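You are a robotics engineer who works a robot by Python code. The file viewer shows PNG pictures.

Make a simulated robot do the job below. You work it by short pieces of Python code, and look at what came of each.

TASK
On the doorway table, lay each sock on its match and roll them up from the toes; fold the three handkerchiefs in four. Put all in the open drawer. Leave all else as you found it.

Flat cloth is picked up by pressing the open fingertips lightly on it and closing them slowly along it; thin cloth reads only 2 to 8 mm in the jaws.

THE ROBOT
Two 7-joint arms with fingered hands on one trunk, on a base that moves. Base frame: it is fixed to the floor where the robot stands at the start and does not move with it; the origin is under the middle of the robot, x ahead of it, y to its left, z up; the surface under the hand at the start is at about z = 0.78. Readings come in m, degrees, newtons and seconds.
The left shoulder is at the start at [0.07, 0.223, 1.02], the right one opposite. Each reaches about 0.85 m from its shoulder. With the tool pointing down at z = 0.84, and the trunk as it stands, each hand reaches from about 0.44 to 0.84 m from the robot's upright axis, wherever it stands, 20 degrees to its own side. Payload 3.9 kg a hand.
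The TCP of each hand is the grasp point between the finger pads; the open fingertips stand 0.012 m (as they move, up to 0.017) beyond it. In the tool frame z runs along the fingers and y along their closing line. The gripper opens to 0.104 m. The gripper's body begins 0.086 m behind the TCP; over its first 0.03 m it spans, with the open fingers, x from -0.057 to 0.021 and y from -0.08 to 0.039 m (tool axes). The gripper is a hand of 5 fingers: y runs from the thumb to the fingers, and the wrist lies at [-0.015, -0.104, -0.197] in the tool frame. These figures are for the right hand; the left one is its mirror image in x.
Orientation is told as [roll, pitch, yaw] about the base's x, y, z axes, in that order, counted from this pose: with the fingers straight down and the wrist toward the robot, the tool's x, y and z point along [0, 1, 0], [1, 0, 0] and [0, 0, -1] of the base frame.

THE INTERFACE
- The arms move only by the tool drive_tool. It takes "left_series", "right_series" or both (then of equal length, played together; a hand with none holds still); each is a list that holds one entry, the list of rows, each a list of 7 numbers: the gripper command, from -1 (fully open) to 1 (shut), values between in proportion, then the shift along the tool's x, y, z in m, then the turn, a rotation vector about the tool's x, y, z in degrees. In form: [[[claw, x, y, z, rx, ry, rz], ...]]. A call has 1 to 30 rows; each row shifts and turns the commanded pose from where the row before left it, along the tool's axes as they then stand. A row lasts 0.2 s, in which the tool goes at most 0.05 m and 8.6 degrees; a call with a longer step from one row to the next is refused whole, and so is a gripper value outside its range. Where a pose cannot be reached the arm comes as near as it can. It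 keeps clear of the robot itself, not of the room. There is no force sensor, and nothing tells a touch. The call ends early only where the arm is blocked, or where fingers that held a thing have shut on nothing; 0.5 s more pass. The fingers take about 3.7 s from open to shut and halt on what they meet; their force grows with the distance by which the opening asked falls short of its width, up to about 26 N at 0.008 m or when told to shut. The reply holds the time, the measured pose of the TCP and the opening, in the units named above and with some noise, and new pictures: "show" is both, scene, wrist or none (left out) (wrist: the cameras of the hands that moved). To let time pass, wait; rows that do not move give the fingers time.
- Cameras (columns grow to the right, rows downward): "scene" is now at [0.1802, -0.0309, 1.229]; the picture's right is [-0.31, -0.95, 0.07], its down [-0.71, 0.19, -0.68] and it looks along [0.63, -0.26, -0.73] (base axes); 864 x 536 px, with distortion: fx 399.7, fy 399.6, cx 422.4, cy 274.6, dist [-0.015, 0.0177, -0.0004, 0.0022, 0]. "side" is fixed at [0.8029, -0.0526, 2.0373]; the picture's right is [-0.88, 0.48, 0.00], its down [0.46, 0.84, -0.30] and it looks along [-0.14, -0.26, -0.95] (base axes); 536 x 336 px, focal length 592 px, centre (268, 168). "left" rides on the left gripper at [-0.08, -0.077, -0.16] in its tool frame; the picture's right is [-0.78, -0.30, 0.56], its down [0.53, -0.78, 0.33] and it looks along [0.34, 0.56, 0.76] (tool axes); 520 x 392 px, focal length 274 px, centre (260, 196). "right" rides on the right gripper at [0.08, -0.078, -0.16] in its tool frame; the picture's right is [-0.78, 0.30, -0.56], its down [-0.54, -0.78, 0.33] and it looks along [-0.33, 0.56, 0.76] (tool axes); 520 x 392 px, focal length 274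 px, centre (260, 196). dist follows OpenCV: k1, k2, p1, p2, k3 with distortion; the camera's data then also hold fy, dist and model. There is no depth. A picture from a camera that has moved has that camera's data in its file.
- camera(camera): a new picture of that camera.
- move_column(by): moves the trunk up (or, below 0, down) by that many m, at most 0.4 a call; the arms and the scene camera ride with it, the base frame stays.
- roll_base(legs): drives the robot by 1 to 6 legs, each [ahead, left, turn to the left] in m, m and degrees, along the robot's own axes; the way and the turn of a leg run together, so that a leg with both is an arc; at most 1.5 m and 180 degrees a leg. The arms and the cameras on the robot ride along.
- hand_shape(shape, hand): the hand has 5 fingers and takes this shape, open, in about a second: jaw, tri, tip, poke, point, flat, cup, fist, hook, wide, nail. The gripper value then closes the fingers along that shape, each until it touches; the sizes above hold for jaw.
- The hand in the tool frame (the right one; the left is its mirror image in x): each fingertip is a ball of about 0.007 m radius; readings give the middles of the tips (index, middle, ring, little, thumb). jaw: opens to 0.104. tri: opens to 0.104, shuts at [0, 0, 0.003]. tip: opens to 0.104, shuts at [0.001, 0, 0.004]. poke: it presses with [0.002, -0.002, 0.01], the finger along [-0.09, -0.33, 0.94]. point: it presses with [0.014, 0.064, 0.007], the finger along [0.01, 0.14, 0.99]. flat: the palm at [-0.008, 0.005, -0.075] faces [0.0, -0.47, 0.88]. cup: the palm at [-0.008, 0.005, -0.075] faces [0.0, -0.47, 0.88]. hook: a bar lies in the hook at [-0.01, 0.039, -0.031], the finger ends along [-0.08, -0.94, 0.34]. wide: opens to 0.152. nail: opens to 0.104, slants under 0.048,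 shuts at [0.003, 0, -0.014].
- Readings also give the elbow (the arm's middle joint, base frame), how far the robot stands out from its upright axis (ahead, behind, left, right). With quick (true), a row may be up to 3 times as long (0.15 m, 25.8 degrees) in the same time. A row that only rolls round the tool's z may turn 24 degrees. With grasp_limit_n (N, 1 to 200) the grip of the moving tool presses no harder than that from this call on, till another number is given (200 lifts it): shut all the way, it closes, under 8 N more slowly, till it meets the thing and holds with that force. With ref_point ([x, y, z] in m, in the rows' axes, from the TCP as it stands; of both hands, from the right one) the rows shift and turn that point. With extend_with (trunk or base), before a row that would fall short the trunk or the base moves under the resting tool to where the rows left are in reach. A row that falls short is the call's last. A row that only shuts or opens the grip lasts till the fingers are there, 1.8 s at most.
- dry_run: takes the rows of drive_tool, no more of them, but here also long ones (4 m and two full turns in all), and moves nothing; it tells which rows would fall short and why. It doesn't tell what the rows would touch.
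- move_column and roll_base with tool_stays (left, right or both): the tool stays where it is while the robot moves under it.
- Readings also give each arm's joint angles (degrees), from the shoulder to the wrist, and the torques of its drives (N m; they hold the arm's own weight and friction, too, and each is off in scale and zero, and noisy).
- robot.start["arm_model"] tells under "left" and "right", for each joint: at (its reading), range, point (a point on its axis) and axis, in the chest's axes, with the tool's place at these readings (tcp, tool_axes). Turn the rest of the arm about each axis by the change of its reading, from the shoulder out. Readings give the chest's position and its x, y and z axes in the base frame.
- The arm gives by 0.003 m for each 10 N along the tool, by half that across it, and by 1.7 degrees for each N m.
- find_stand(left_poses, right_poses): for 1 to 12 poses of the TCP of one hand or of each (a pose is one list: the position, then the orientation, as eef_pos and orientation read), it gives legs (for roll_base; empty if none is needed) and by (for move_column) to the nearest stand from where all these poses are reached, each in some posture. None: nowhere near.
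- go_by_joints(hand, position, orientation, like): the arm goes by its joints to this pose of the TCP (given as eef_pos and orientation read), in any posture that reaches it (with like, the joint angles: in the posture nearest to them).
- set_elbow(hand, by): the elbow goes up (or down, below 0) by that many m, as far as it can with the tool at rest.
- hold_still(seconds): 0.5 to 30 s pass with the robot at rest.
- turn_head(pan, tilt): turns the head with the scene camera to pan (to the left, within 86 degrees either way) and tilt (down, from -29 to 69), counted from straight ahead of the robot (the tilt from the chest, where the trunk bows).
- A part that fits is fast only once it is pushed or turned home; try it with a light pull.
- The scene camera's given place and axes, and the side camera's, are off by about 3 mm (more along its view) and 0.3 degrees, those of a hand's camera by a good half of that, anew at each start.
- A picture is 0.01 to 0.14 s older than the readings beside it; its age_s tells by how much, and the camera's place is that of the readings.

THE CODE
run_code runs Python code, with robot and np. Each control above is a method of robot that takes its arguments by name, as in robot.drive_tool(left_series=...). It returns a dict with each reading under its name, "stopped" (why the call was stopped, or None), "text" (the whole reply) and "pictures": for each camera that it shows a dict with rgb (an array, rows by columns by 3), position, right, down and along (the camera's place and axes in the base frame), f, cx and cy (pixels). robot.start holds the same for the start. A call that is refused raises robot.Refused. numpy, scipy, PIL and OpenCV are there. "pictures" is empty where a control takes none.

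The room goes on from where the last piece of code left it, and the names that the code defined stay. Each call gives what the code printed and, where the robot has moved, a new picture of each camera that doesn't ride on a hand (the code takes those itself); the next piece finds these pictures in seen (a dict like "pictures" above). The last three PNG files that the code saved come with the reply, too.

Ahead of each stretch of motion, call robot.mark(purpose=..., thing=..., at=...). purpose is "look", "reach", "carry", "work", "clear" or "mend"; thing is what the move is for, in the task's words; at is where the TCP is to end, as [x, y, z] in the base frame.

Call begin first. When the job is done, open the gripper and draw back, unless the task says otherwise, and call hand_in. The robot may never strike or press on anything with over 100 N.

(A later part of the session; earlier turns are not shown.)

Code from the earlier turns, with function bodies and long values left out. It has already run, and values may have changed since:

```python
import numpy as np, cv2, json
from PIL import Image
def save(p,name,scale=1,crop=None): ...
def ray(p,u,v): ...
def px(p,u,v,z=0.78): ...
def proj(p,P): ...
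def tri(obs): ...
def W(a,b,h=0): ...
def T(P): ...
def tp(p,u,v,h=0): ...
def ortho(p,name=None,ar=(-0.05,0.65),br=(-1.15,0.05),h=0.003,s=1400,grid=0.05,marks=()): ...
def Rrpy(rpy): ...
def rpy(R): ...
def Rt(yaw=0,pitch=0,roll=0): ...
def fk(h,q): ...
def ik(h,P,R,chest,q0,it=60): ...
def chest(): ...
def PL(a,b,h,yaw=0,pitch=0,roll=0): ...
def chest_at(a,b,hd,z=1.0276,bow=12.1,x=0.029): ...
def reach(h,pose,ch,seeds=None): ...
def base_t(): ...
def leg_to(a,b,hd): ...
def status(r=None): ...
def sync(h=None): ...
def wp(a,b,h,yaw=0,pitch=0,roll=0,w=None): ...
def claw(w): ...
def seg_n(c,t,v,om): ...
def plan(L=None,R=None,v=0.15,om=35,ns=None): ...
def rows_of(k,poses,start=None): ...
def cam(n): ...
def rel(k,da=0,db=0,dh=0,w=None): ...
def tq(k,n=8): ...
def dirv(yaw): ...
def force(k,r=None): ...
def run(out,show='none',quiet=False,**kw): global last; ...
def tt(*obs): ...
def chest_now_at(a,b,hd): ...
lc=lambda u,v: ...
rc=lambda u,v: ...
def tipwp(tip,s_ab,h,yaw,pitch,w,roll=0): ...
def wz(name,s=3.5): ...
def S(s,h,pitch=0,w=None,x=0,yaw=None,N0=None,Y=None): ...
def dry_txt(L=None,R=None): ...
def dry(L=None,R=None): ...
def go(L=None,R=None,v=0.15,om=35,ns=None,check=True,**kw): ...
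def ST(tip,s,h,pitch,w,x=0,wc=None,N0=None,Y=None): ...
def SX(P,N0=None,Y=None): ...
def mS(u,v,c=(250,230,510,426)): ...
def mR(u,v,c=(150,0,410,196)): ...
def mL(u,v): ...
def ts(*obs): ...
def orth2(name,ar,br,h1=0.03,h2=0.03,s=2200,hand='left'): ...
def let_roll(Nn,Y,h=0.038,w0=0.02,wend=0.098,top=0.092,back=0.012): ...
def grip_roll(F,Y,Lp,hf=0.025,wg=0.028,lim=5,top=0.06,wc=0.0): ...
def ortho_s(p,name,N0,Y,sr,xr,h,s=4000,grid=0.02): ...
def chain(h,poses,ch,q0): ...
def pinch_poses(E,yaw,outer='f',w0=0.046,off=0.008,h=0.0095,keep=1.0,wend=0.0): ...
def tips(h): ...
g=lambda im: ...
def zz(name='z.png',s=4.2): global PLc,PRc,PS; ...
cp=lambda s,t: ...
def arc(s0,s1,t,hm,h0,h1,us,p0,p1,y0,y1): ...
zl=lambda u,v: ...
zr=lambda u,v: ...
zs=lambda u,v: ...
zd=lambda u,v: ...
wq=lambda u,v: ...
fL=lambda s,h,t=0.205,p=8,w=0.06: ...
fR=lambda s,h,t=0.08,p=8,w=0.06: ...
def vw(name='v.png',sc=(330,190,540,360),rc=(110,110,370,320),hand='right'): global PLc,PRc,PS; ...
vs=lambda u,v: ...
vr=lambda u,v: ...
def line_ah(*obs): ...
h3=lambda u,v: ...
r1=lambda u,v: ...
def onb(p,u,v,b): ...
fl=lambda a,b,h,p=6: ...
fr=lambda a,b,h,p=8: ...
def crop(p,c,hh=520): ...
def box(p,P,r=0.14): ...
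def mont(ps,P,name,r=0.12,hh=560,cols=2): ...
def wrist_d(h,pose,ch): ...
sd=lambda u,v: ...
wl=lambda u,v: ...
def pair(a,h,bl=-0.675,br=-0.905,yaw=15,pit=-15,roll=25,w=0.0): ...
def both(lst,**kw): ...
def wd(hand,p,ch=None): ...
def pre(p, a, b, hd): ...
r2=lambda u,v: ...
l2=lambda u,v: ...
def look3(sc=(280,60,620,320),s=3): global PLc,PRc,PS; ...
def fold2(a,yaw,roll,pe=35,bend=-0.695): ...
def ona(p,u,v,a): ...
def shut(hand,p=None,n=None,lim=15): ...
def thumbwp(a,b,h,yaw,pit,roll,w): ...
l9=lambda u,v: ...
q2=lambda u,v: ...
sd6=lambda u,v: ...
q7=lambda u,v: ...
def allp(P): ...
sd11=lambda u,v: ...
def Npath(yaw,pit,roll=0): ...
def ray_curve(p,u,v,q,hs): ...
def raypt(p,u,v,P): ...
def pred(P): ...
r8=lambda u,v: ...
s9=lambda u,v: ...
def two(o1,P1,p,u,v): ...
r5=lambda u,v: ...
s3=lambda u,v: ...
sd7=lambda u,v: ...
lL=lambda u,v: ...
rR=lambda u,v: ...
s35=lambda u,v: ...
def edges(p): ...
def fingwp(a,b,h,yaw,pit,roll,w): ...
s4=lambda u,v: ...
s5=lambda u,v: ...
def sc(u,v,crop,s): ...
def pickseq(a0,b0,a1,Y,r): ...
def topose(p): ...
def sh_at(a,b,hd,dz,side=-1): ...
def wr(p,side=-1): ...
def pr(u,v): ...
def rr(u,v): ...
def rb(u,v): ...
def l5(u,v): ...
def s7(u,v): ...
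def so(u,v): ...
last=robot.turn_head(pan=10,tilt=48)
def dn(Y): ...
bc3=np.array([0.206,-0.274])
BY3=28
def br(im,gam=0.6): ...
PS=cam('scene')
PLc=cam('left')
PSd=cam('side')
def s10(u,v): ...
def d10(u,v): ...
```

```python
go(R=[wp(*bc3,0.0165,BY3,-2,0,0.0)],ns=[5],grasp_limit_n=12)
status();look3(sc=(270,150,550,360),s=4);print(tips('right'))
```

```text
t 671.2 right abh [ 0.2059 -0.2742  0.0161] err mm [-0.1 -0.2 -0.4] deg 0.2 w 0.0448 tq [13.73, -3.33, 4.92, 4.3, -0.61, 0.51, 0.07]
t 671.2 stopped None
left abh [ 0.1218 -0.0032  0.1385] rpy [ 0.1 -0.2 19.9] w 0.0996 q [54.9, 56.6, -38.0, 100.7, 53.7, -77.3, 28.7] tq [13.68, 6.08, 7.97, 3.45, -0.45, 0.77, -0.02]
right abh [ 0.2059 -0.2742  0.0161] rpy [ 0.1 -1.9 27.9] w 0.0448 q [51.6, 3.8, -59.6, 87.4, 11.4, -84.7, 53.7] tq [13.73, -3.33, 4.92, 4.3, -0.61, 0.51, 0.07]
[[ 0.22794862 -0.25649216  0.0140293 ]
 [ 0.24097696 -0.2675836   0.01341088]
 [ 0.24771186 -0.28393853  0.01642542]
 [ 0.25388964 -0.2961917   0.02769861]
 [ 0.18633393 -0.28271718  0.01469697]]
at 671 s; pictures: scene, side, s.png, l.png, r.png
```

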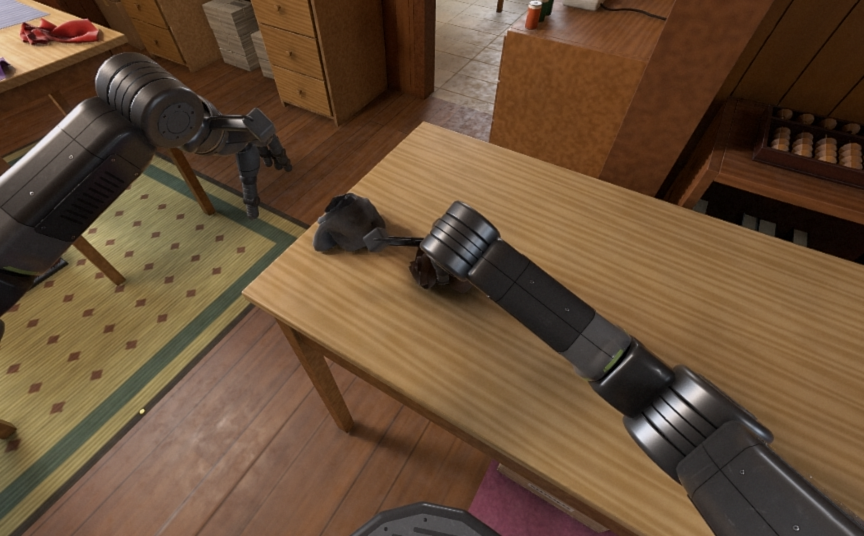

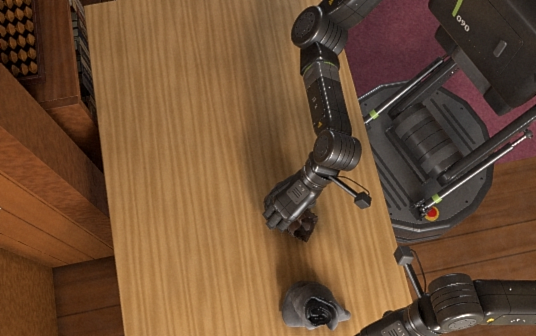

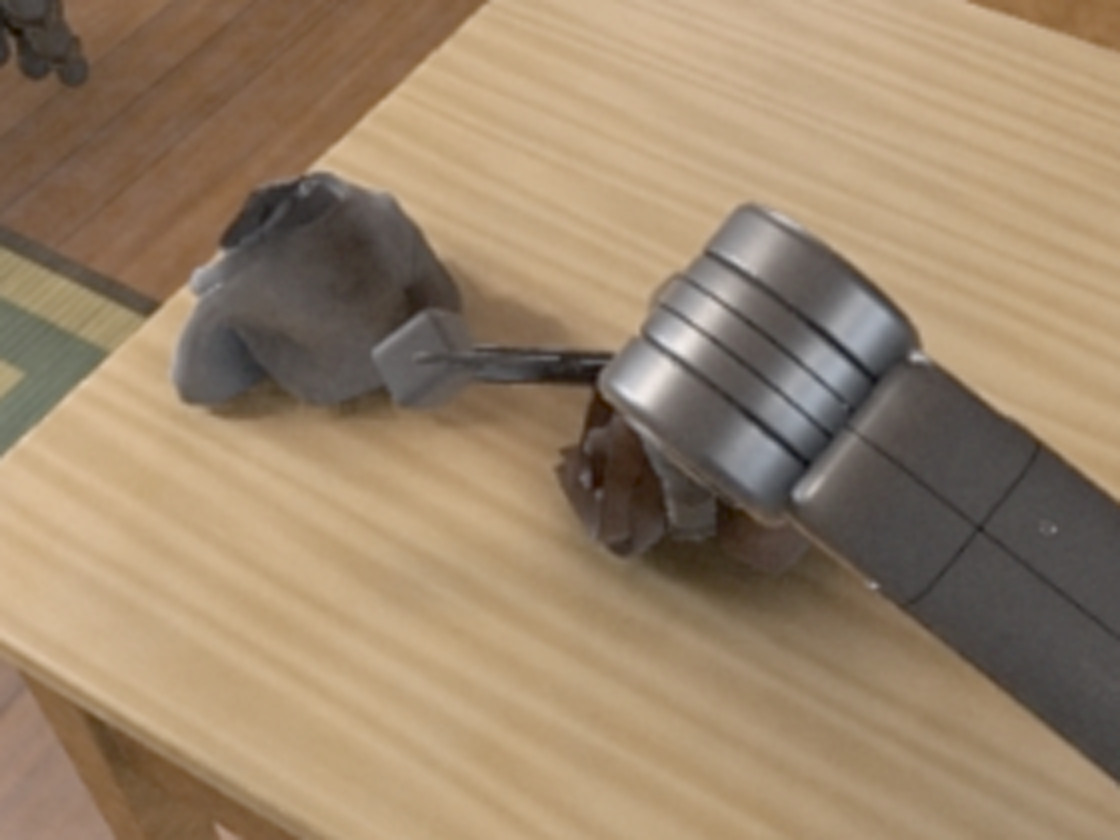

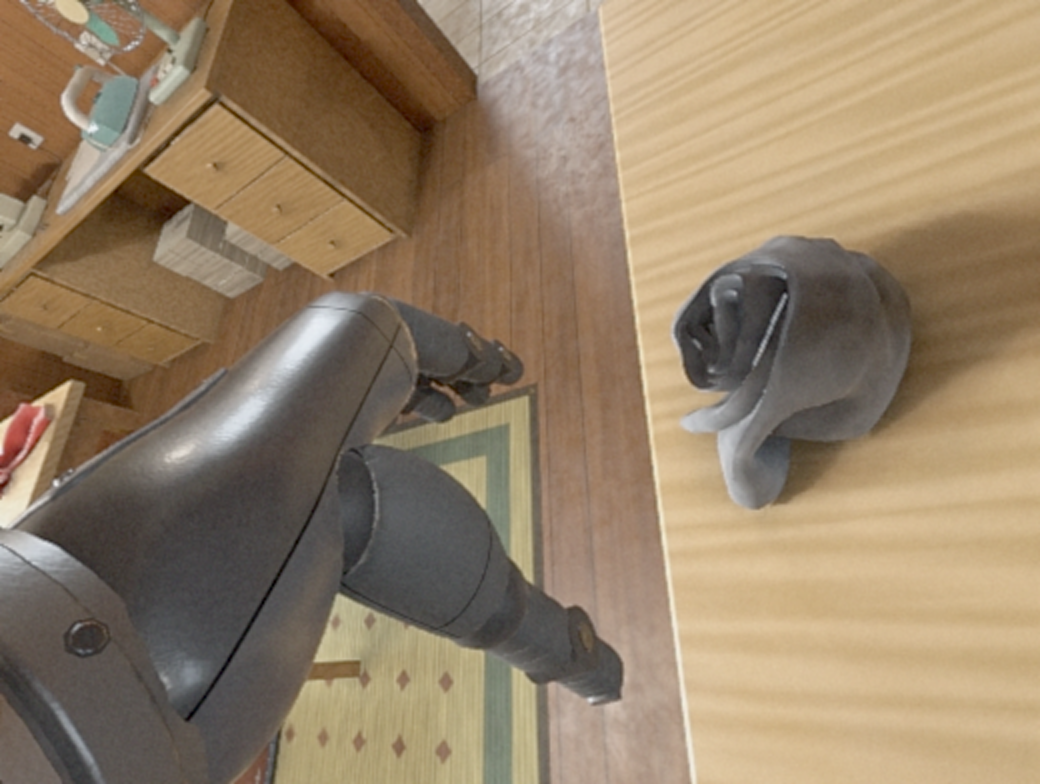

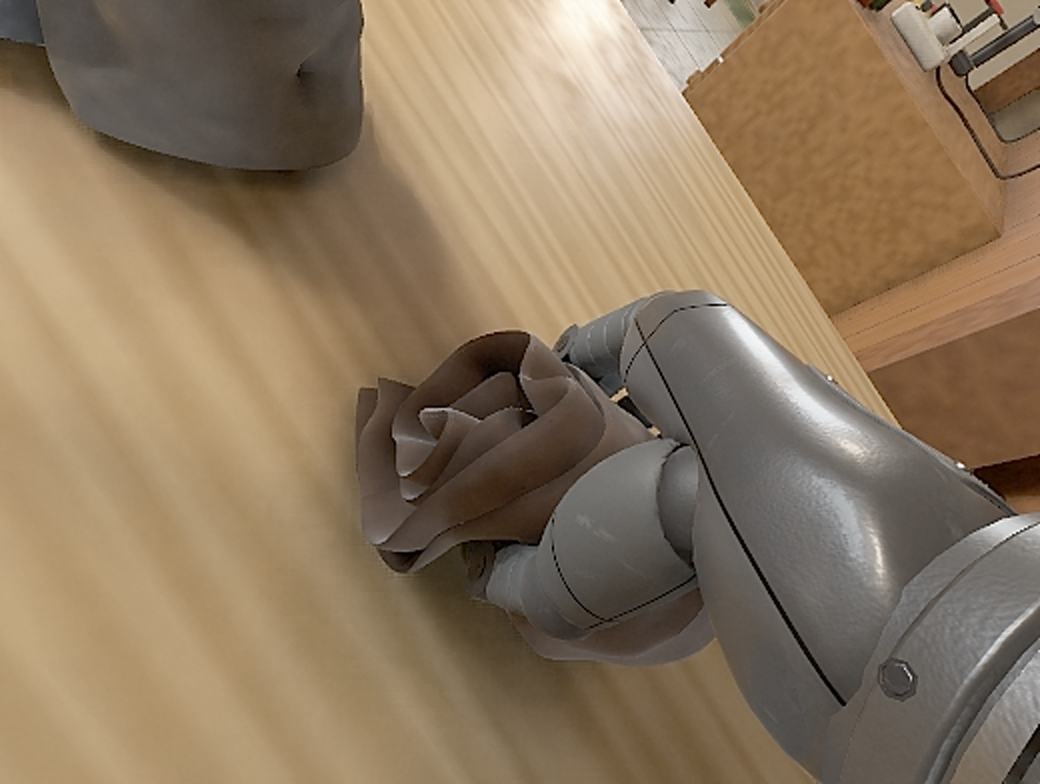

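```python
go(R=[wp(*bc3,0.0165,BY3,-2,0,0.0)],ns=[4],grasp_limit_n=20)
print(last['right_fingertips'])
robot.mark(purpose='carry',thing='brown sock roll',at=[float(x) for x in W(0.395,-1.045,-0.12)])
go(R=[wp(*bc3,0.045,BY3,-4,0,0.0)],v=0.04)
status();look3(sc=(270,150,550,360),s=4);print(last['right_fingertips'])
```

```text
t 673.5 right abh [ 0.206  -0.2742  0.0166] err mm [-0.  -0.2  0.1] deg 0.1 w 0.018 tq [13.38, -3.06, 4.72, 4.0, -0.43, 0.35, 0.06]
[[0.0058, 0.0164, 0.004], [-0.0109, 0.0175, 0.0035], [-0.0278, 0.0149, 0.0011], [-0.0432, 0.0137, -0.0117], [0.0013, -0.0109, 0.0001]]
t 674.9 right abh [ 0.206  -0.2738  0.0448] err mm [-0.   0.2 -0.2] deg 0.1 w 0.0176 tq [14.34, -2.72, 5.62, 4.44, -0.58, 0.41, 0.05]
t 674.9 stopped None
left abh [ 0.1218 -0.0031  0.1385] rpy [ 0.1 -0.2 19.9] w 0.0996 q [55.0, 56.6, -38.0, 100.7, 53.7, -77.3, 28.7] tq [13.65, 5.97, 7.9, 3.45, -0.46, 0.78, -0.01]
right abh [ 0.206  -0.2738  0.0448] rpy [ 0.1 -3.9 28. ] w 0.0176 q [53.7, 4.3, -59.6, 90.8, 11.8, -87.4, 54.4] tq [14.34, -2.72, 5.62, 4.44, -0.58, 0.41, 0.05]
[[0.0068, 0.0159, 0.0038], [-0.0109, 0.0175, 0.0035], [-0.0281, 0.0133, 0.0006], [-0.0429, 0.013, -0.0121], [0.0013, -0.0109, 0.0001]]
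at 675 s; pictures: scene, side, s.png, l.png, r.png
```

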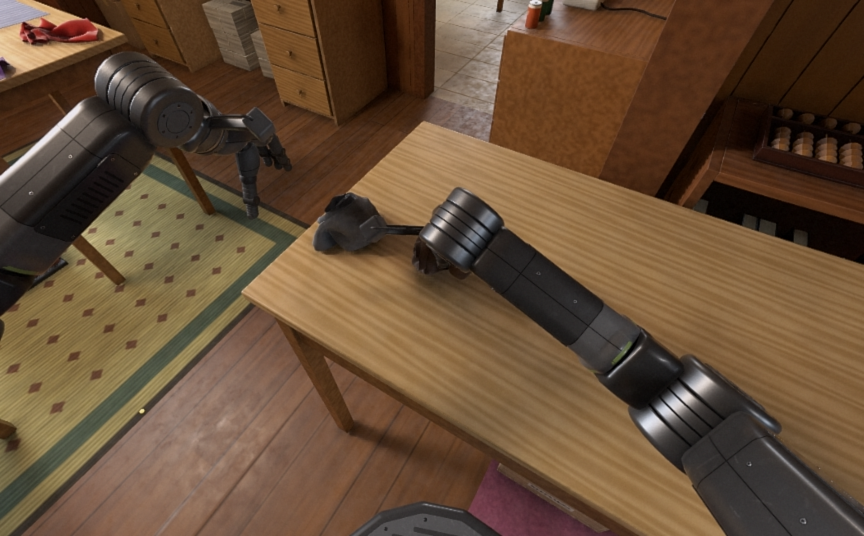

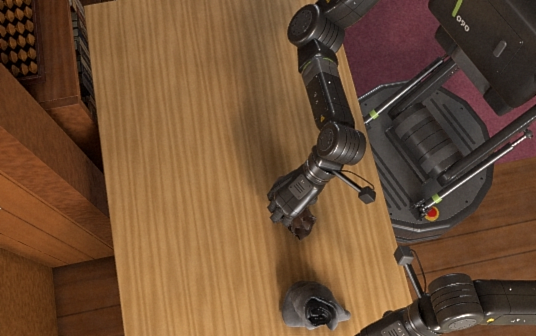

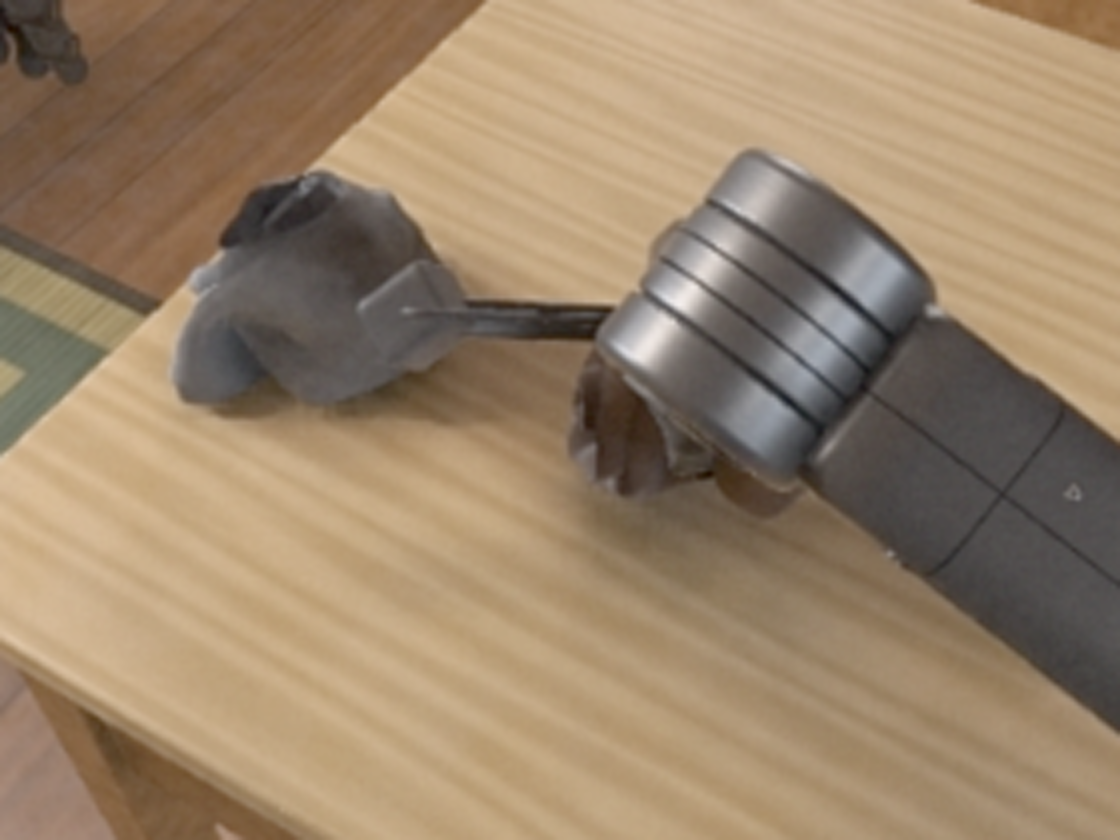

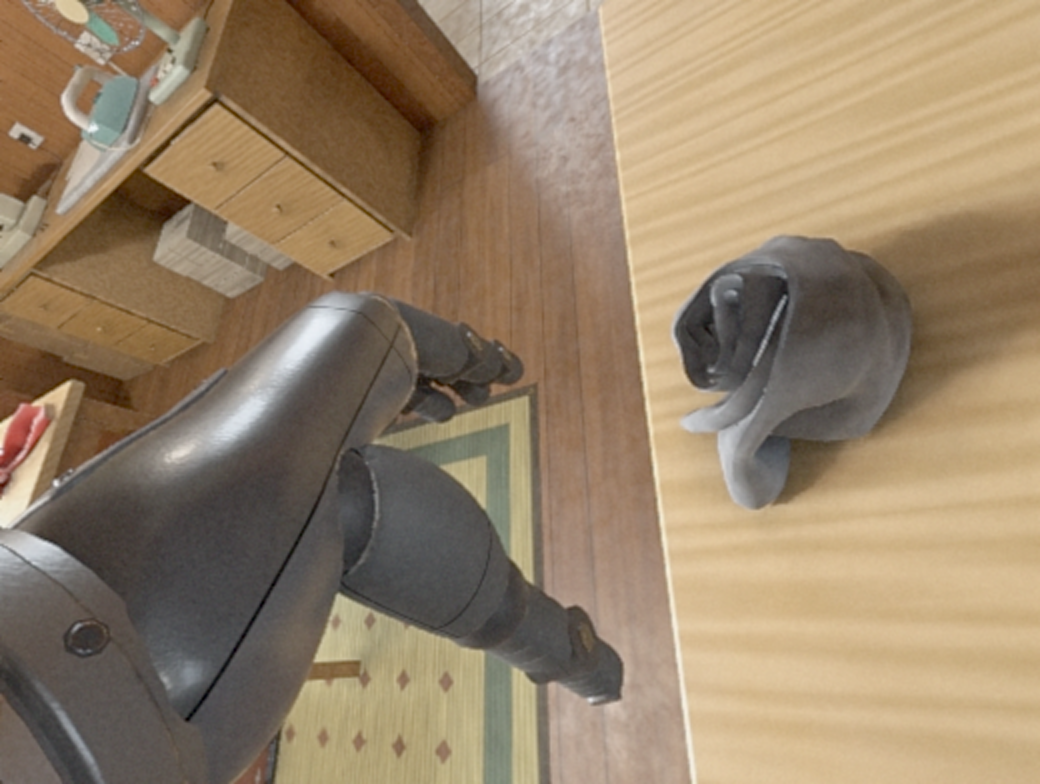

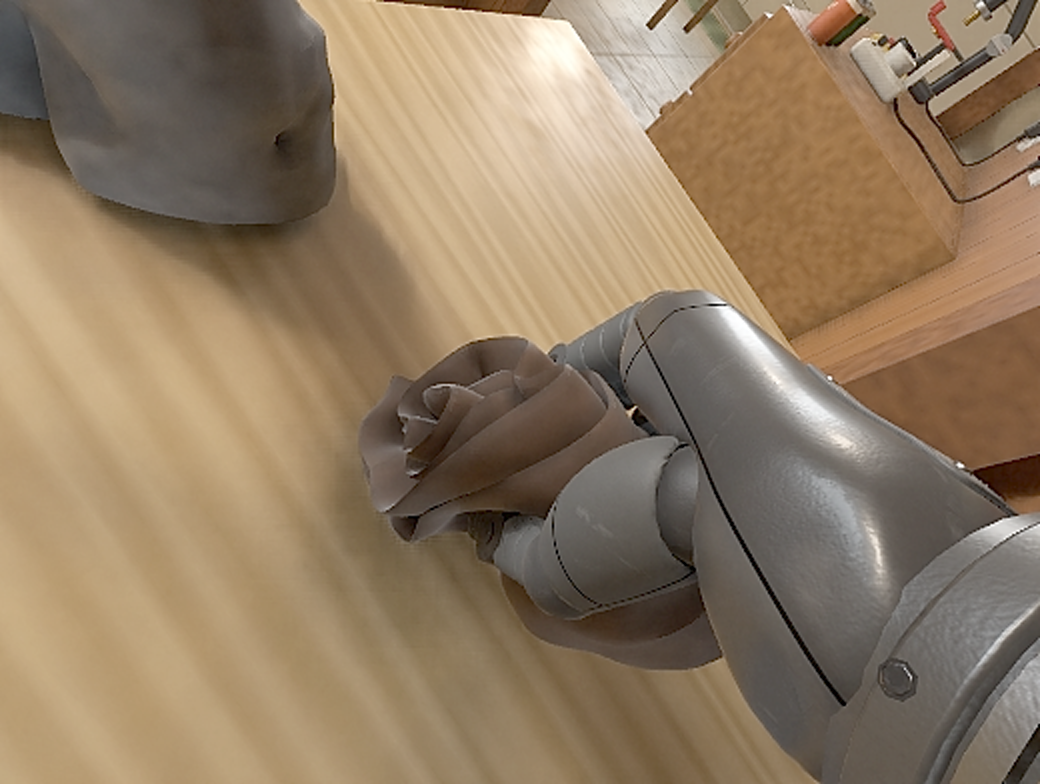

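```python
GP=(0.21,-0.076,0.032);GYw,GR=10,35
def along(p,d,w=None): return (p[0]+p[1][:,2]*d,p[1],p[2] if w is None else w)
Gp=wp(*GP,GYw,-2,GR,0.104)
Lw=[wp(0.16,-0.05,0.15,16,-1,12,0.104),along(Gp,-0.085)]
Rw=[wp(0.225,-0.40,0.10,26,-5,0,0.0),wp(0.27,-0.56,0.11,22,-5,0,0.0)]
print(dry_txt(Lw+[Gp],Rw+[None])[:300])
robot.mark(purpose='mend',thing='grey sock roll',at=[float(x) for x in Gp[0]])
go(L=Lw,R=Rw,v=0.14,om=30)
status();look3(sc=(270,130,550,360),s=4);print(tips('left'))
```

```text
every row is in reach
left fingertips at the last pose, as now bent (base frame): [[0.742, -0.095, 0.806], [0.744, -0.081, 0.816], [0.745, -0.069, 0.829], [0.744, -0.068, 0.853], [0.629, -0.076, 0.807]]
right fingertips at the last pose, as now bent (base frame): [[0.612, -0.557, 0.887], [0.615, -0.
t 680.1 left abh [ 0.2188 -0.125   0.101 ] err mm [ 2.7 -0.6 -0.6] deg 0.1 w 0.1008 tq [17.57, 0.74, 7.63, 3.82, -1.03, 0.28, -0.01]
t 680.1 right abh [ 0.2697 -0.5618  0.1105] err mm [-0.3 -1.8  0.5] deg 0.4 w 0.0172 tq [10.94, 4.56, 6.16, 2.4, -0.76, 0.5, 0.11]
t 680.1 stopped None
left abh [ 0.2188 -0.125   0.101 ] rpy [35.  -2.   9.9] w 0.1008 q [66.5, 28.5, -65.7, 95.2, 15.7, -92.6, 29.7] tq [17.57, 0.74, 7.63, 3.82, -1.03, 0.28, -0.01]
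right abh [ 0.2697 -0.5618  0.1105] rpy [ 0.3 -4.8 21.9] w 0.0172 q [41.8, 48.0, -34.7, 123.0, 34.9, -87.0, 46.0] tq [10.94, 4.56, 6.16, 2.4, -0.76, 0.5, 0.11]
[[ 0.27574196 -0.11756994  0.09747765]
 [ 0.2748025  -0.1041133   0.10643847]
 [ 0.272844   -0.0925232   0.11895142]
 [ 0.26681812 -0.09149062  0.14058825]
 [ 0.15894107 -0.13447105  0.0973507 ]]
at 680 s; pictures: scene, side, s.png, l.png, r.png
```

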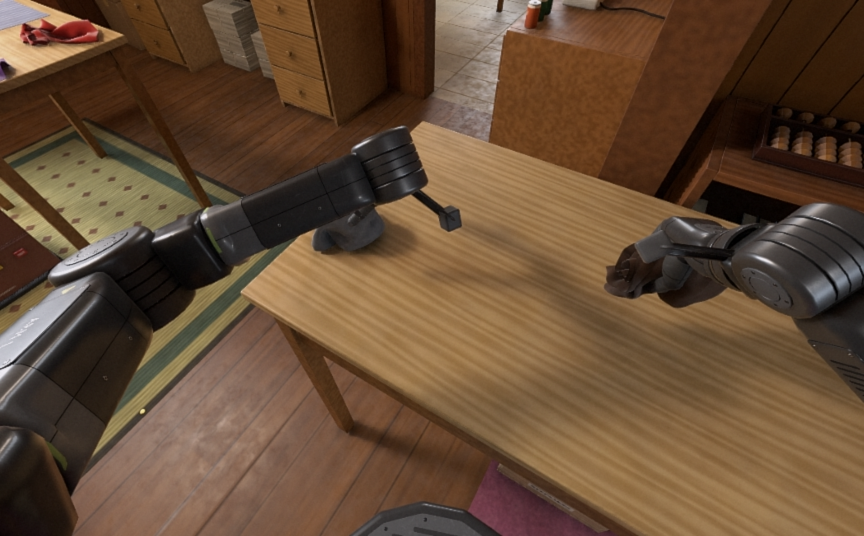

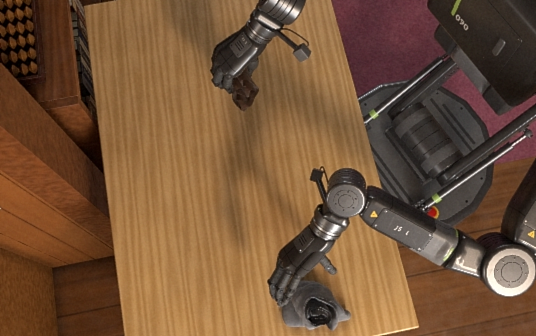

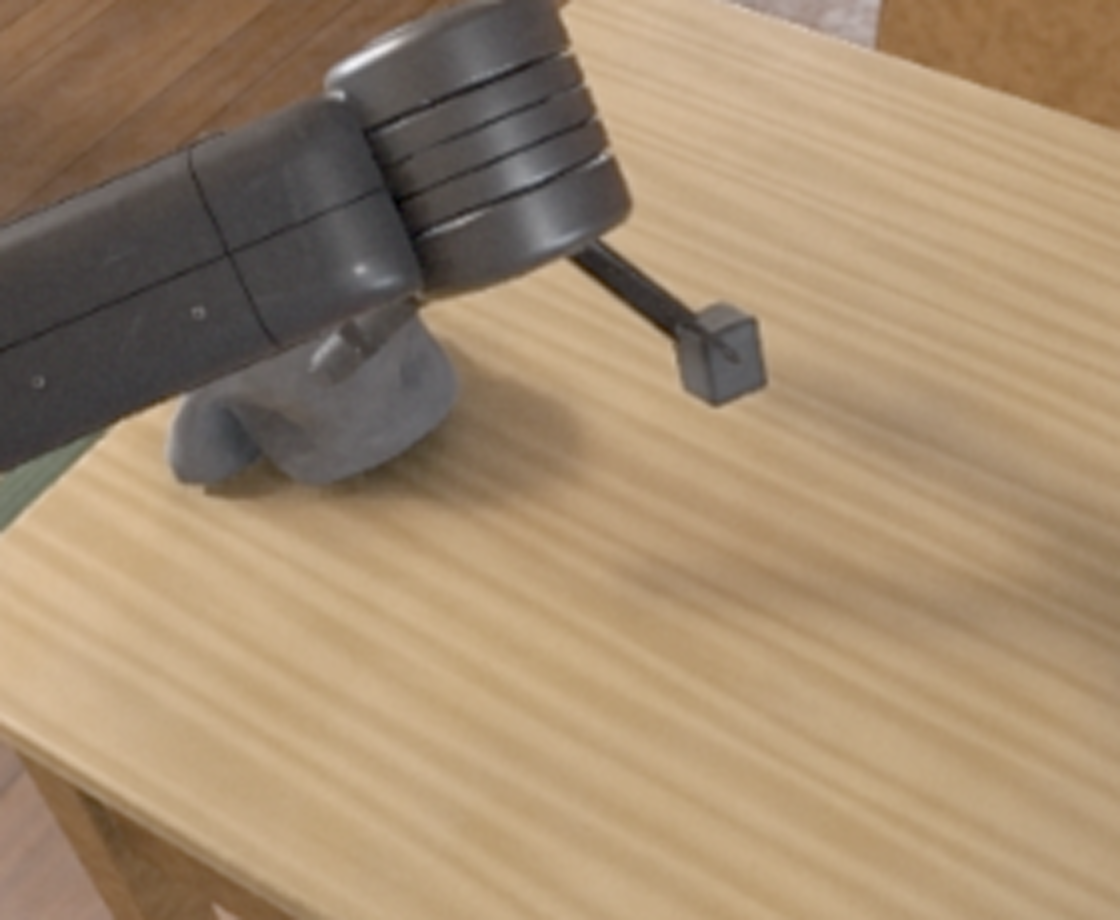

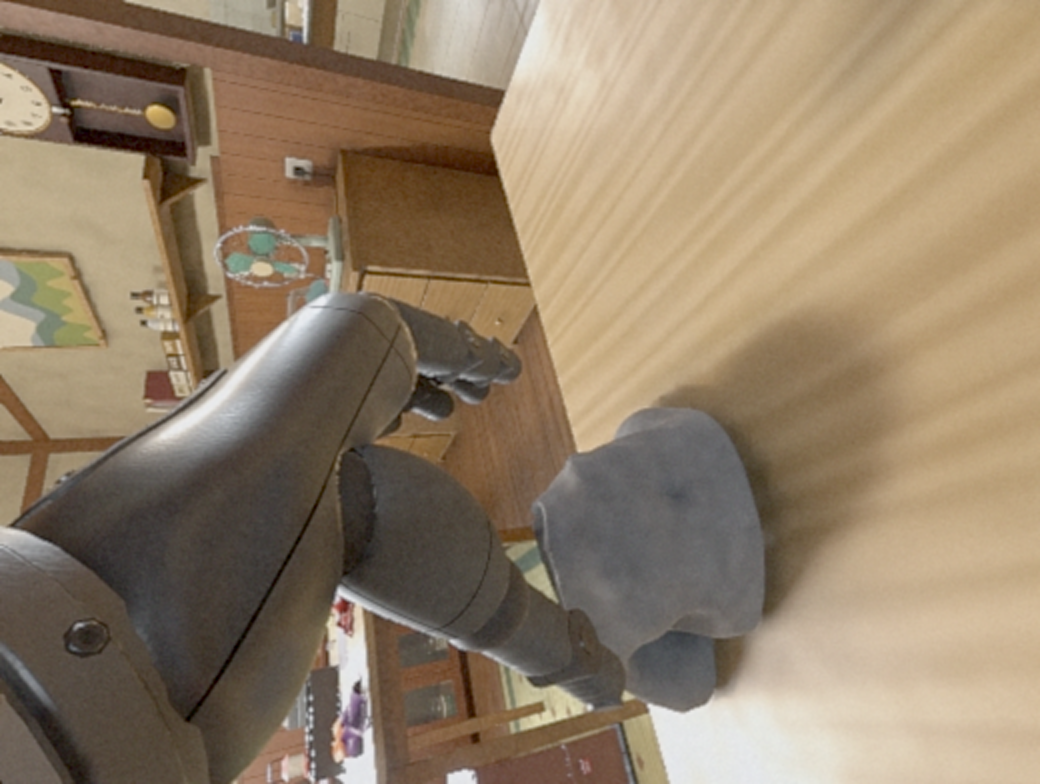

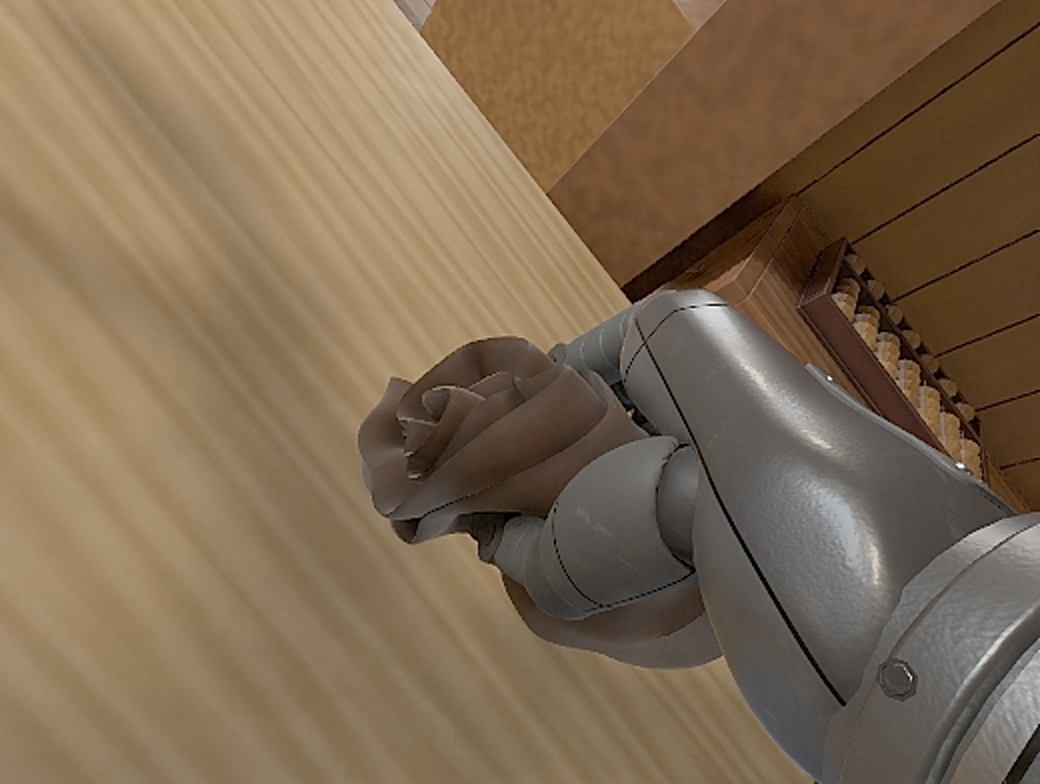

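```python
Gp=wp(0.209,-0.077,0.033,GYw,-2,GR,0.104)
go(L=[Gp],v=0.07)
look3(sc=(270,130,550,360),s=4);save(br(PLc['rgb'],0.7),'a.png',2)
go(L=[(Gp[0],Gp[1],0.035),(Gp[0],Gp[1],0.0)],ns=[13,5],grasp_limit_n=20)
status();look3(sc=(270,130,550,360),s=4);print(last['left_fingertips']);save(br(PLc['rgb'],0.7),'l.png',2)
Image.open('a.png').save('a2.png')
```

```text
t 682.6 left abh [ 0.2105 -0.0762  0.0322] err mm [ 1.5  0.8 -0.8] deg 0.1 w 0.1008 tq [17.08, 2.36, 7.73, 4.08, -0.99, 0.37, -0.02]
t 689.6 left abh [ 0.2107 -0.0757  0.0322] err mm [ 1.7  1.3 -0.8] deg 0.1 w 0.0176 tq [16.57, 1.83, 7.42, 4.06, -0.98, 0.3, 0.01]
t 689.6 stopped None
left abh [ 0.2107 -0.0757  0.0322] rpy [34.9 -2.   9.9] w 0.0176 q [60.7, 33.5, -67.4, 90.3, 12.9, -80.3, 31.4] tq [16.57, 1.83, 7.42, 4.06, -0.98, 0.3, 0.01]
right abh [ 0.27   -0.5615  0.1099] rpy [-0.1 -4.8 22. ] w 0.0172 q [42.0, 47.9, -35.0, 122.9, 34.6, -87.1, 45.8] tq [10.62, 4.89, 6.62, 2.46, -0.64, 0.57, 0.11]
[[-0.005, 0.0163, 0.0029], [0.0108, 0.0161, 0.0023], [0.0282, 0.0141, -0.0003], [0.0431, 0.0141, -0.0122], [-0.0006, -0.0087, 0.002]]
at 690 s; pictures: scene, side, r.png, l.png, a2.png
```

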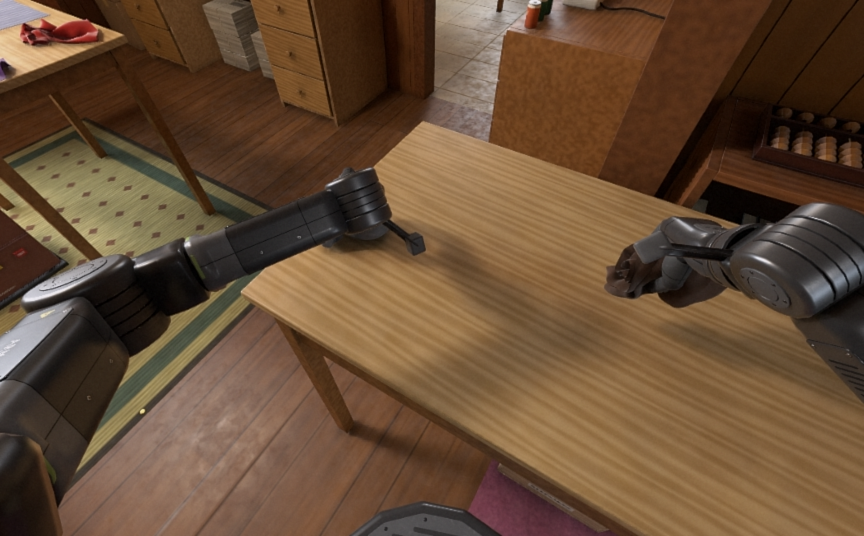

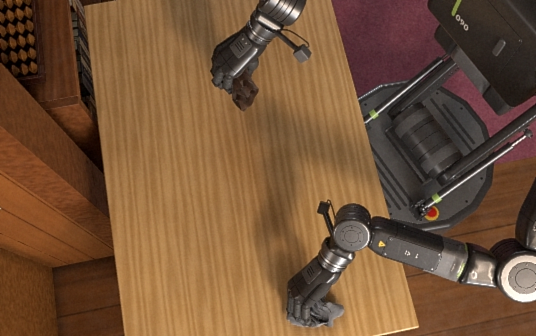

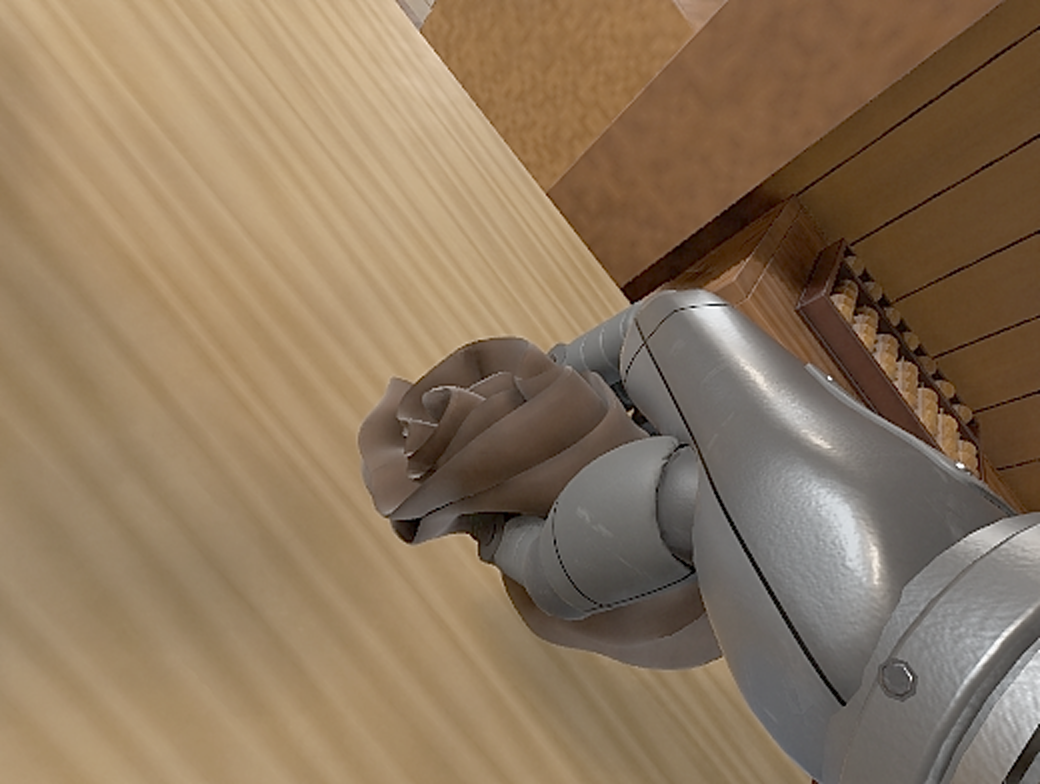

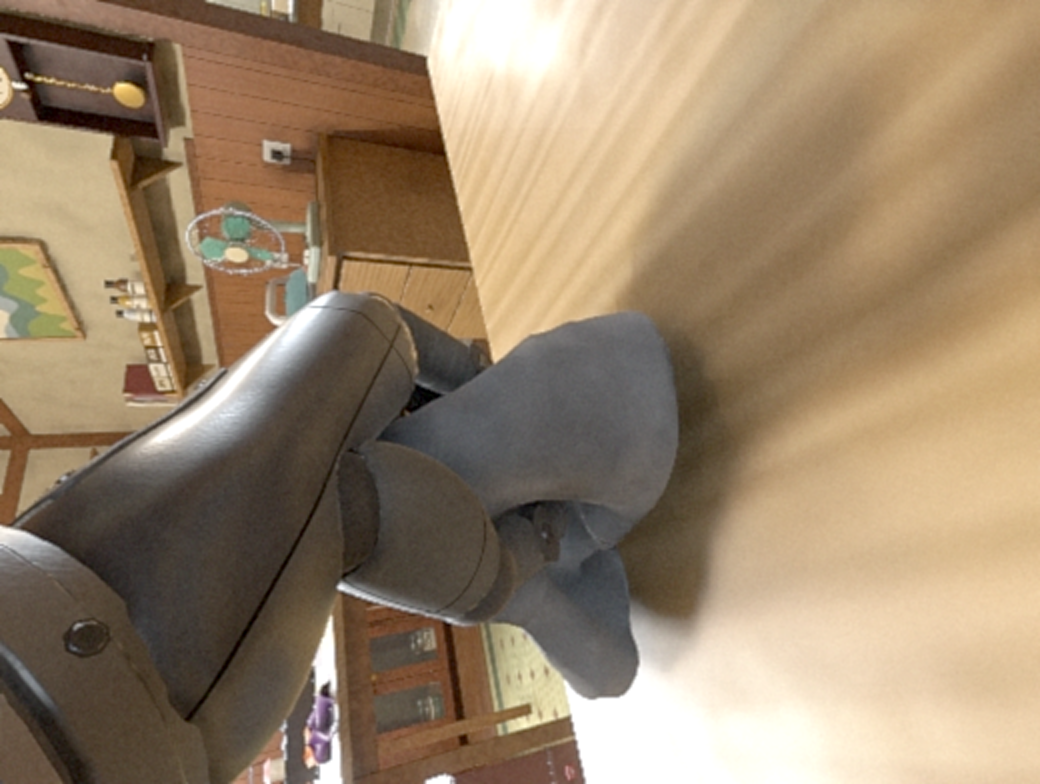

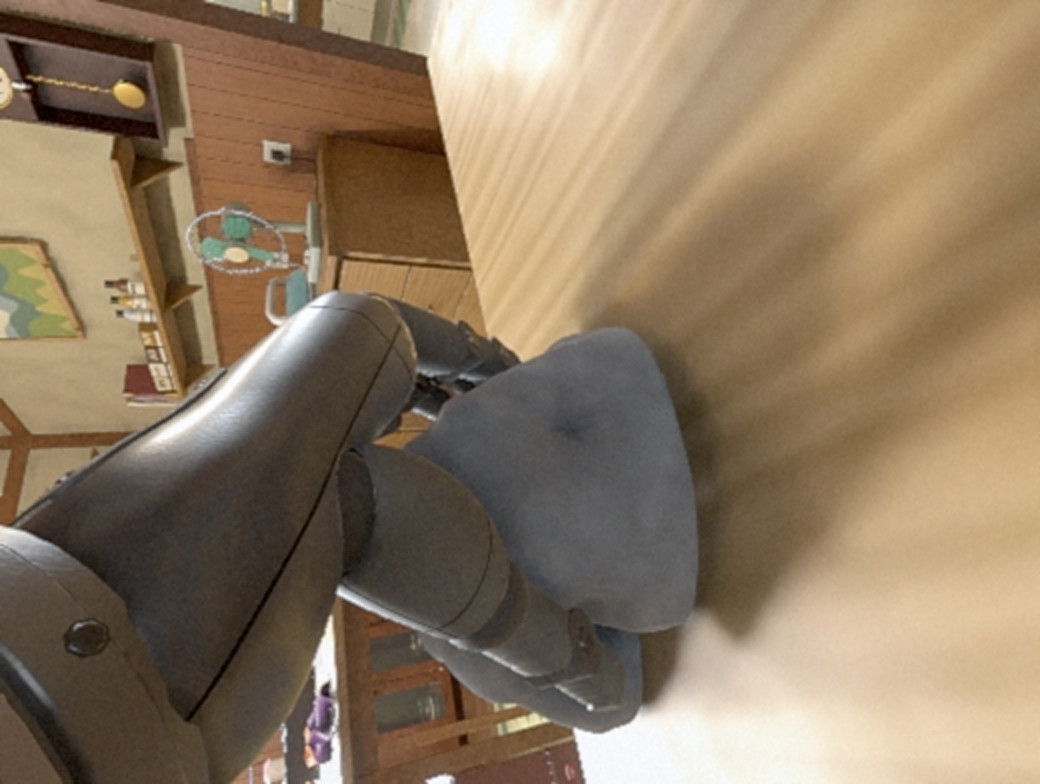

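```python
status()
robot.mark(purpose='carry',thing='grey sock roll',at=[float(x) for x in W(0.26,-1.04,-0.11)])
go(L=[wp(0.209,-0.085,0.065,10,-2,28,0.0),wp(0.205,-0.15,0.105,10,-4,-5,0.0)],v=[0.05,0.1],om=25)
status();look3(sc=(280,110,560,340),s=4);print(last['left_fingertips'])
save(br(PS['rgb'],0.7),'s.png',5,(300,130,520,320));save(br(PLc['rgb'],0.7),'l.png',2)
PSd=cam('side');save(br(PSd['rgb'],0.8),'d.png',8,(240,200,390,336))
```

```text
t 689.6 stopped None
left abh [ 0.2107 -0.0757  0.0322] rpy [34.9 -2.   9.9] w 0.0176 q [60.7, 33.5, -67.4, 90.3, 12.9, -80.3, 31.4] tq [16.57, 1.83, 7.42, 4.06, -0.98, 0.3, 0.01]
right abh [ 0.27   -0.5615  0.1099] rpy [-0.1 -4.8 22. ] w 0.0172 q [42.0, 47.9, -35.0, 122.9, 34.6, -87.1, 45.8] tq [10.62, 4.89, 6.62, 2.46, -0.64, 0.57, 0.11]
t 692.4 left abh [ 0.2061 -0.1491  0.1041] err mm [ 1.1  0.9 -0.9] deg 0.3 w 0.0116 tq [15.99, 3.3, 8.14, 4.49, -0.58, 0.9, 0.02]
t 692.4 stopped None
left abh [ 0.2061 -0.1491  0.1041] rpy [-5.2 -3.9 10.2] w 0.0116 q [57.3, 40.0, -47.7, 99.7, 45.3, -72.0, 35.3] tq [15.99, 3.3, 8.14, 4.49, -0.58, 0.9, 0.02]
right abh [ 0.2701 -0.5614  0.1098] rpy [-0.1 -4.8 22. ] w 0.0172 q [41.9, 47.9, -35.0, 122.8, 34.5, -87.0, 45.8] tq [10.63, 4.61, 6.54, 2.62, -0.63, 0.61, 0.12]
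[[-0.0059, 0.0147, 0.0044], [0.0107, 0.0136, 0.0042], [0.0276, 0.0108, 0.0007], [0.0418, 0.0098, -0.0119], [-0.0024, -0.0099, 0.0024]]
at 693 s; pictures: scene, side, s.png, l.png, d.png
```

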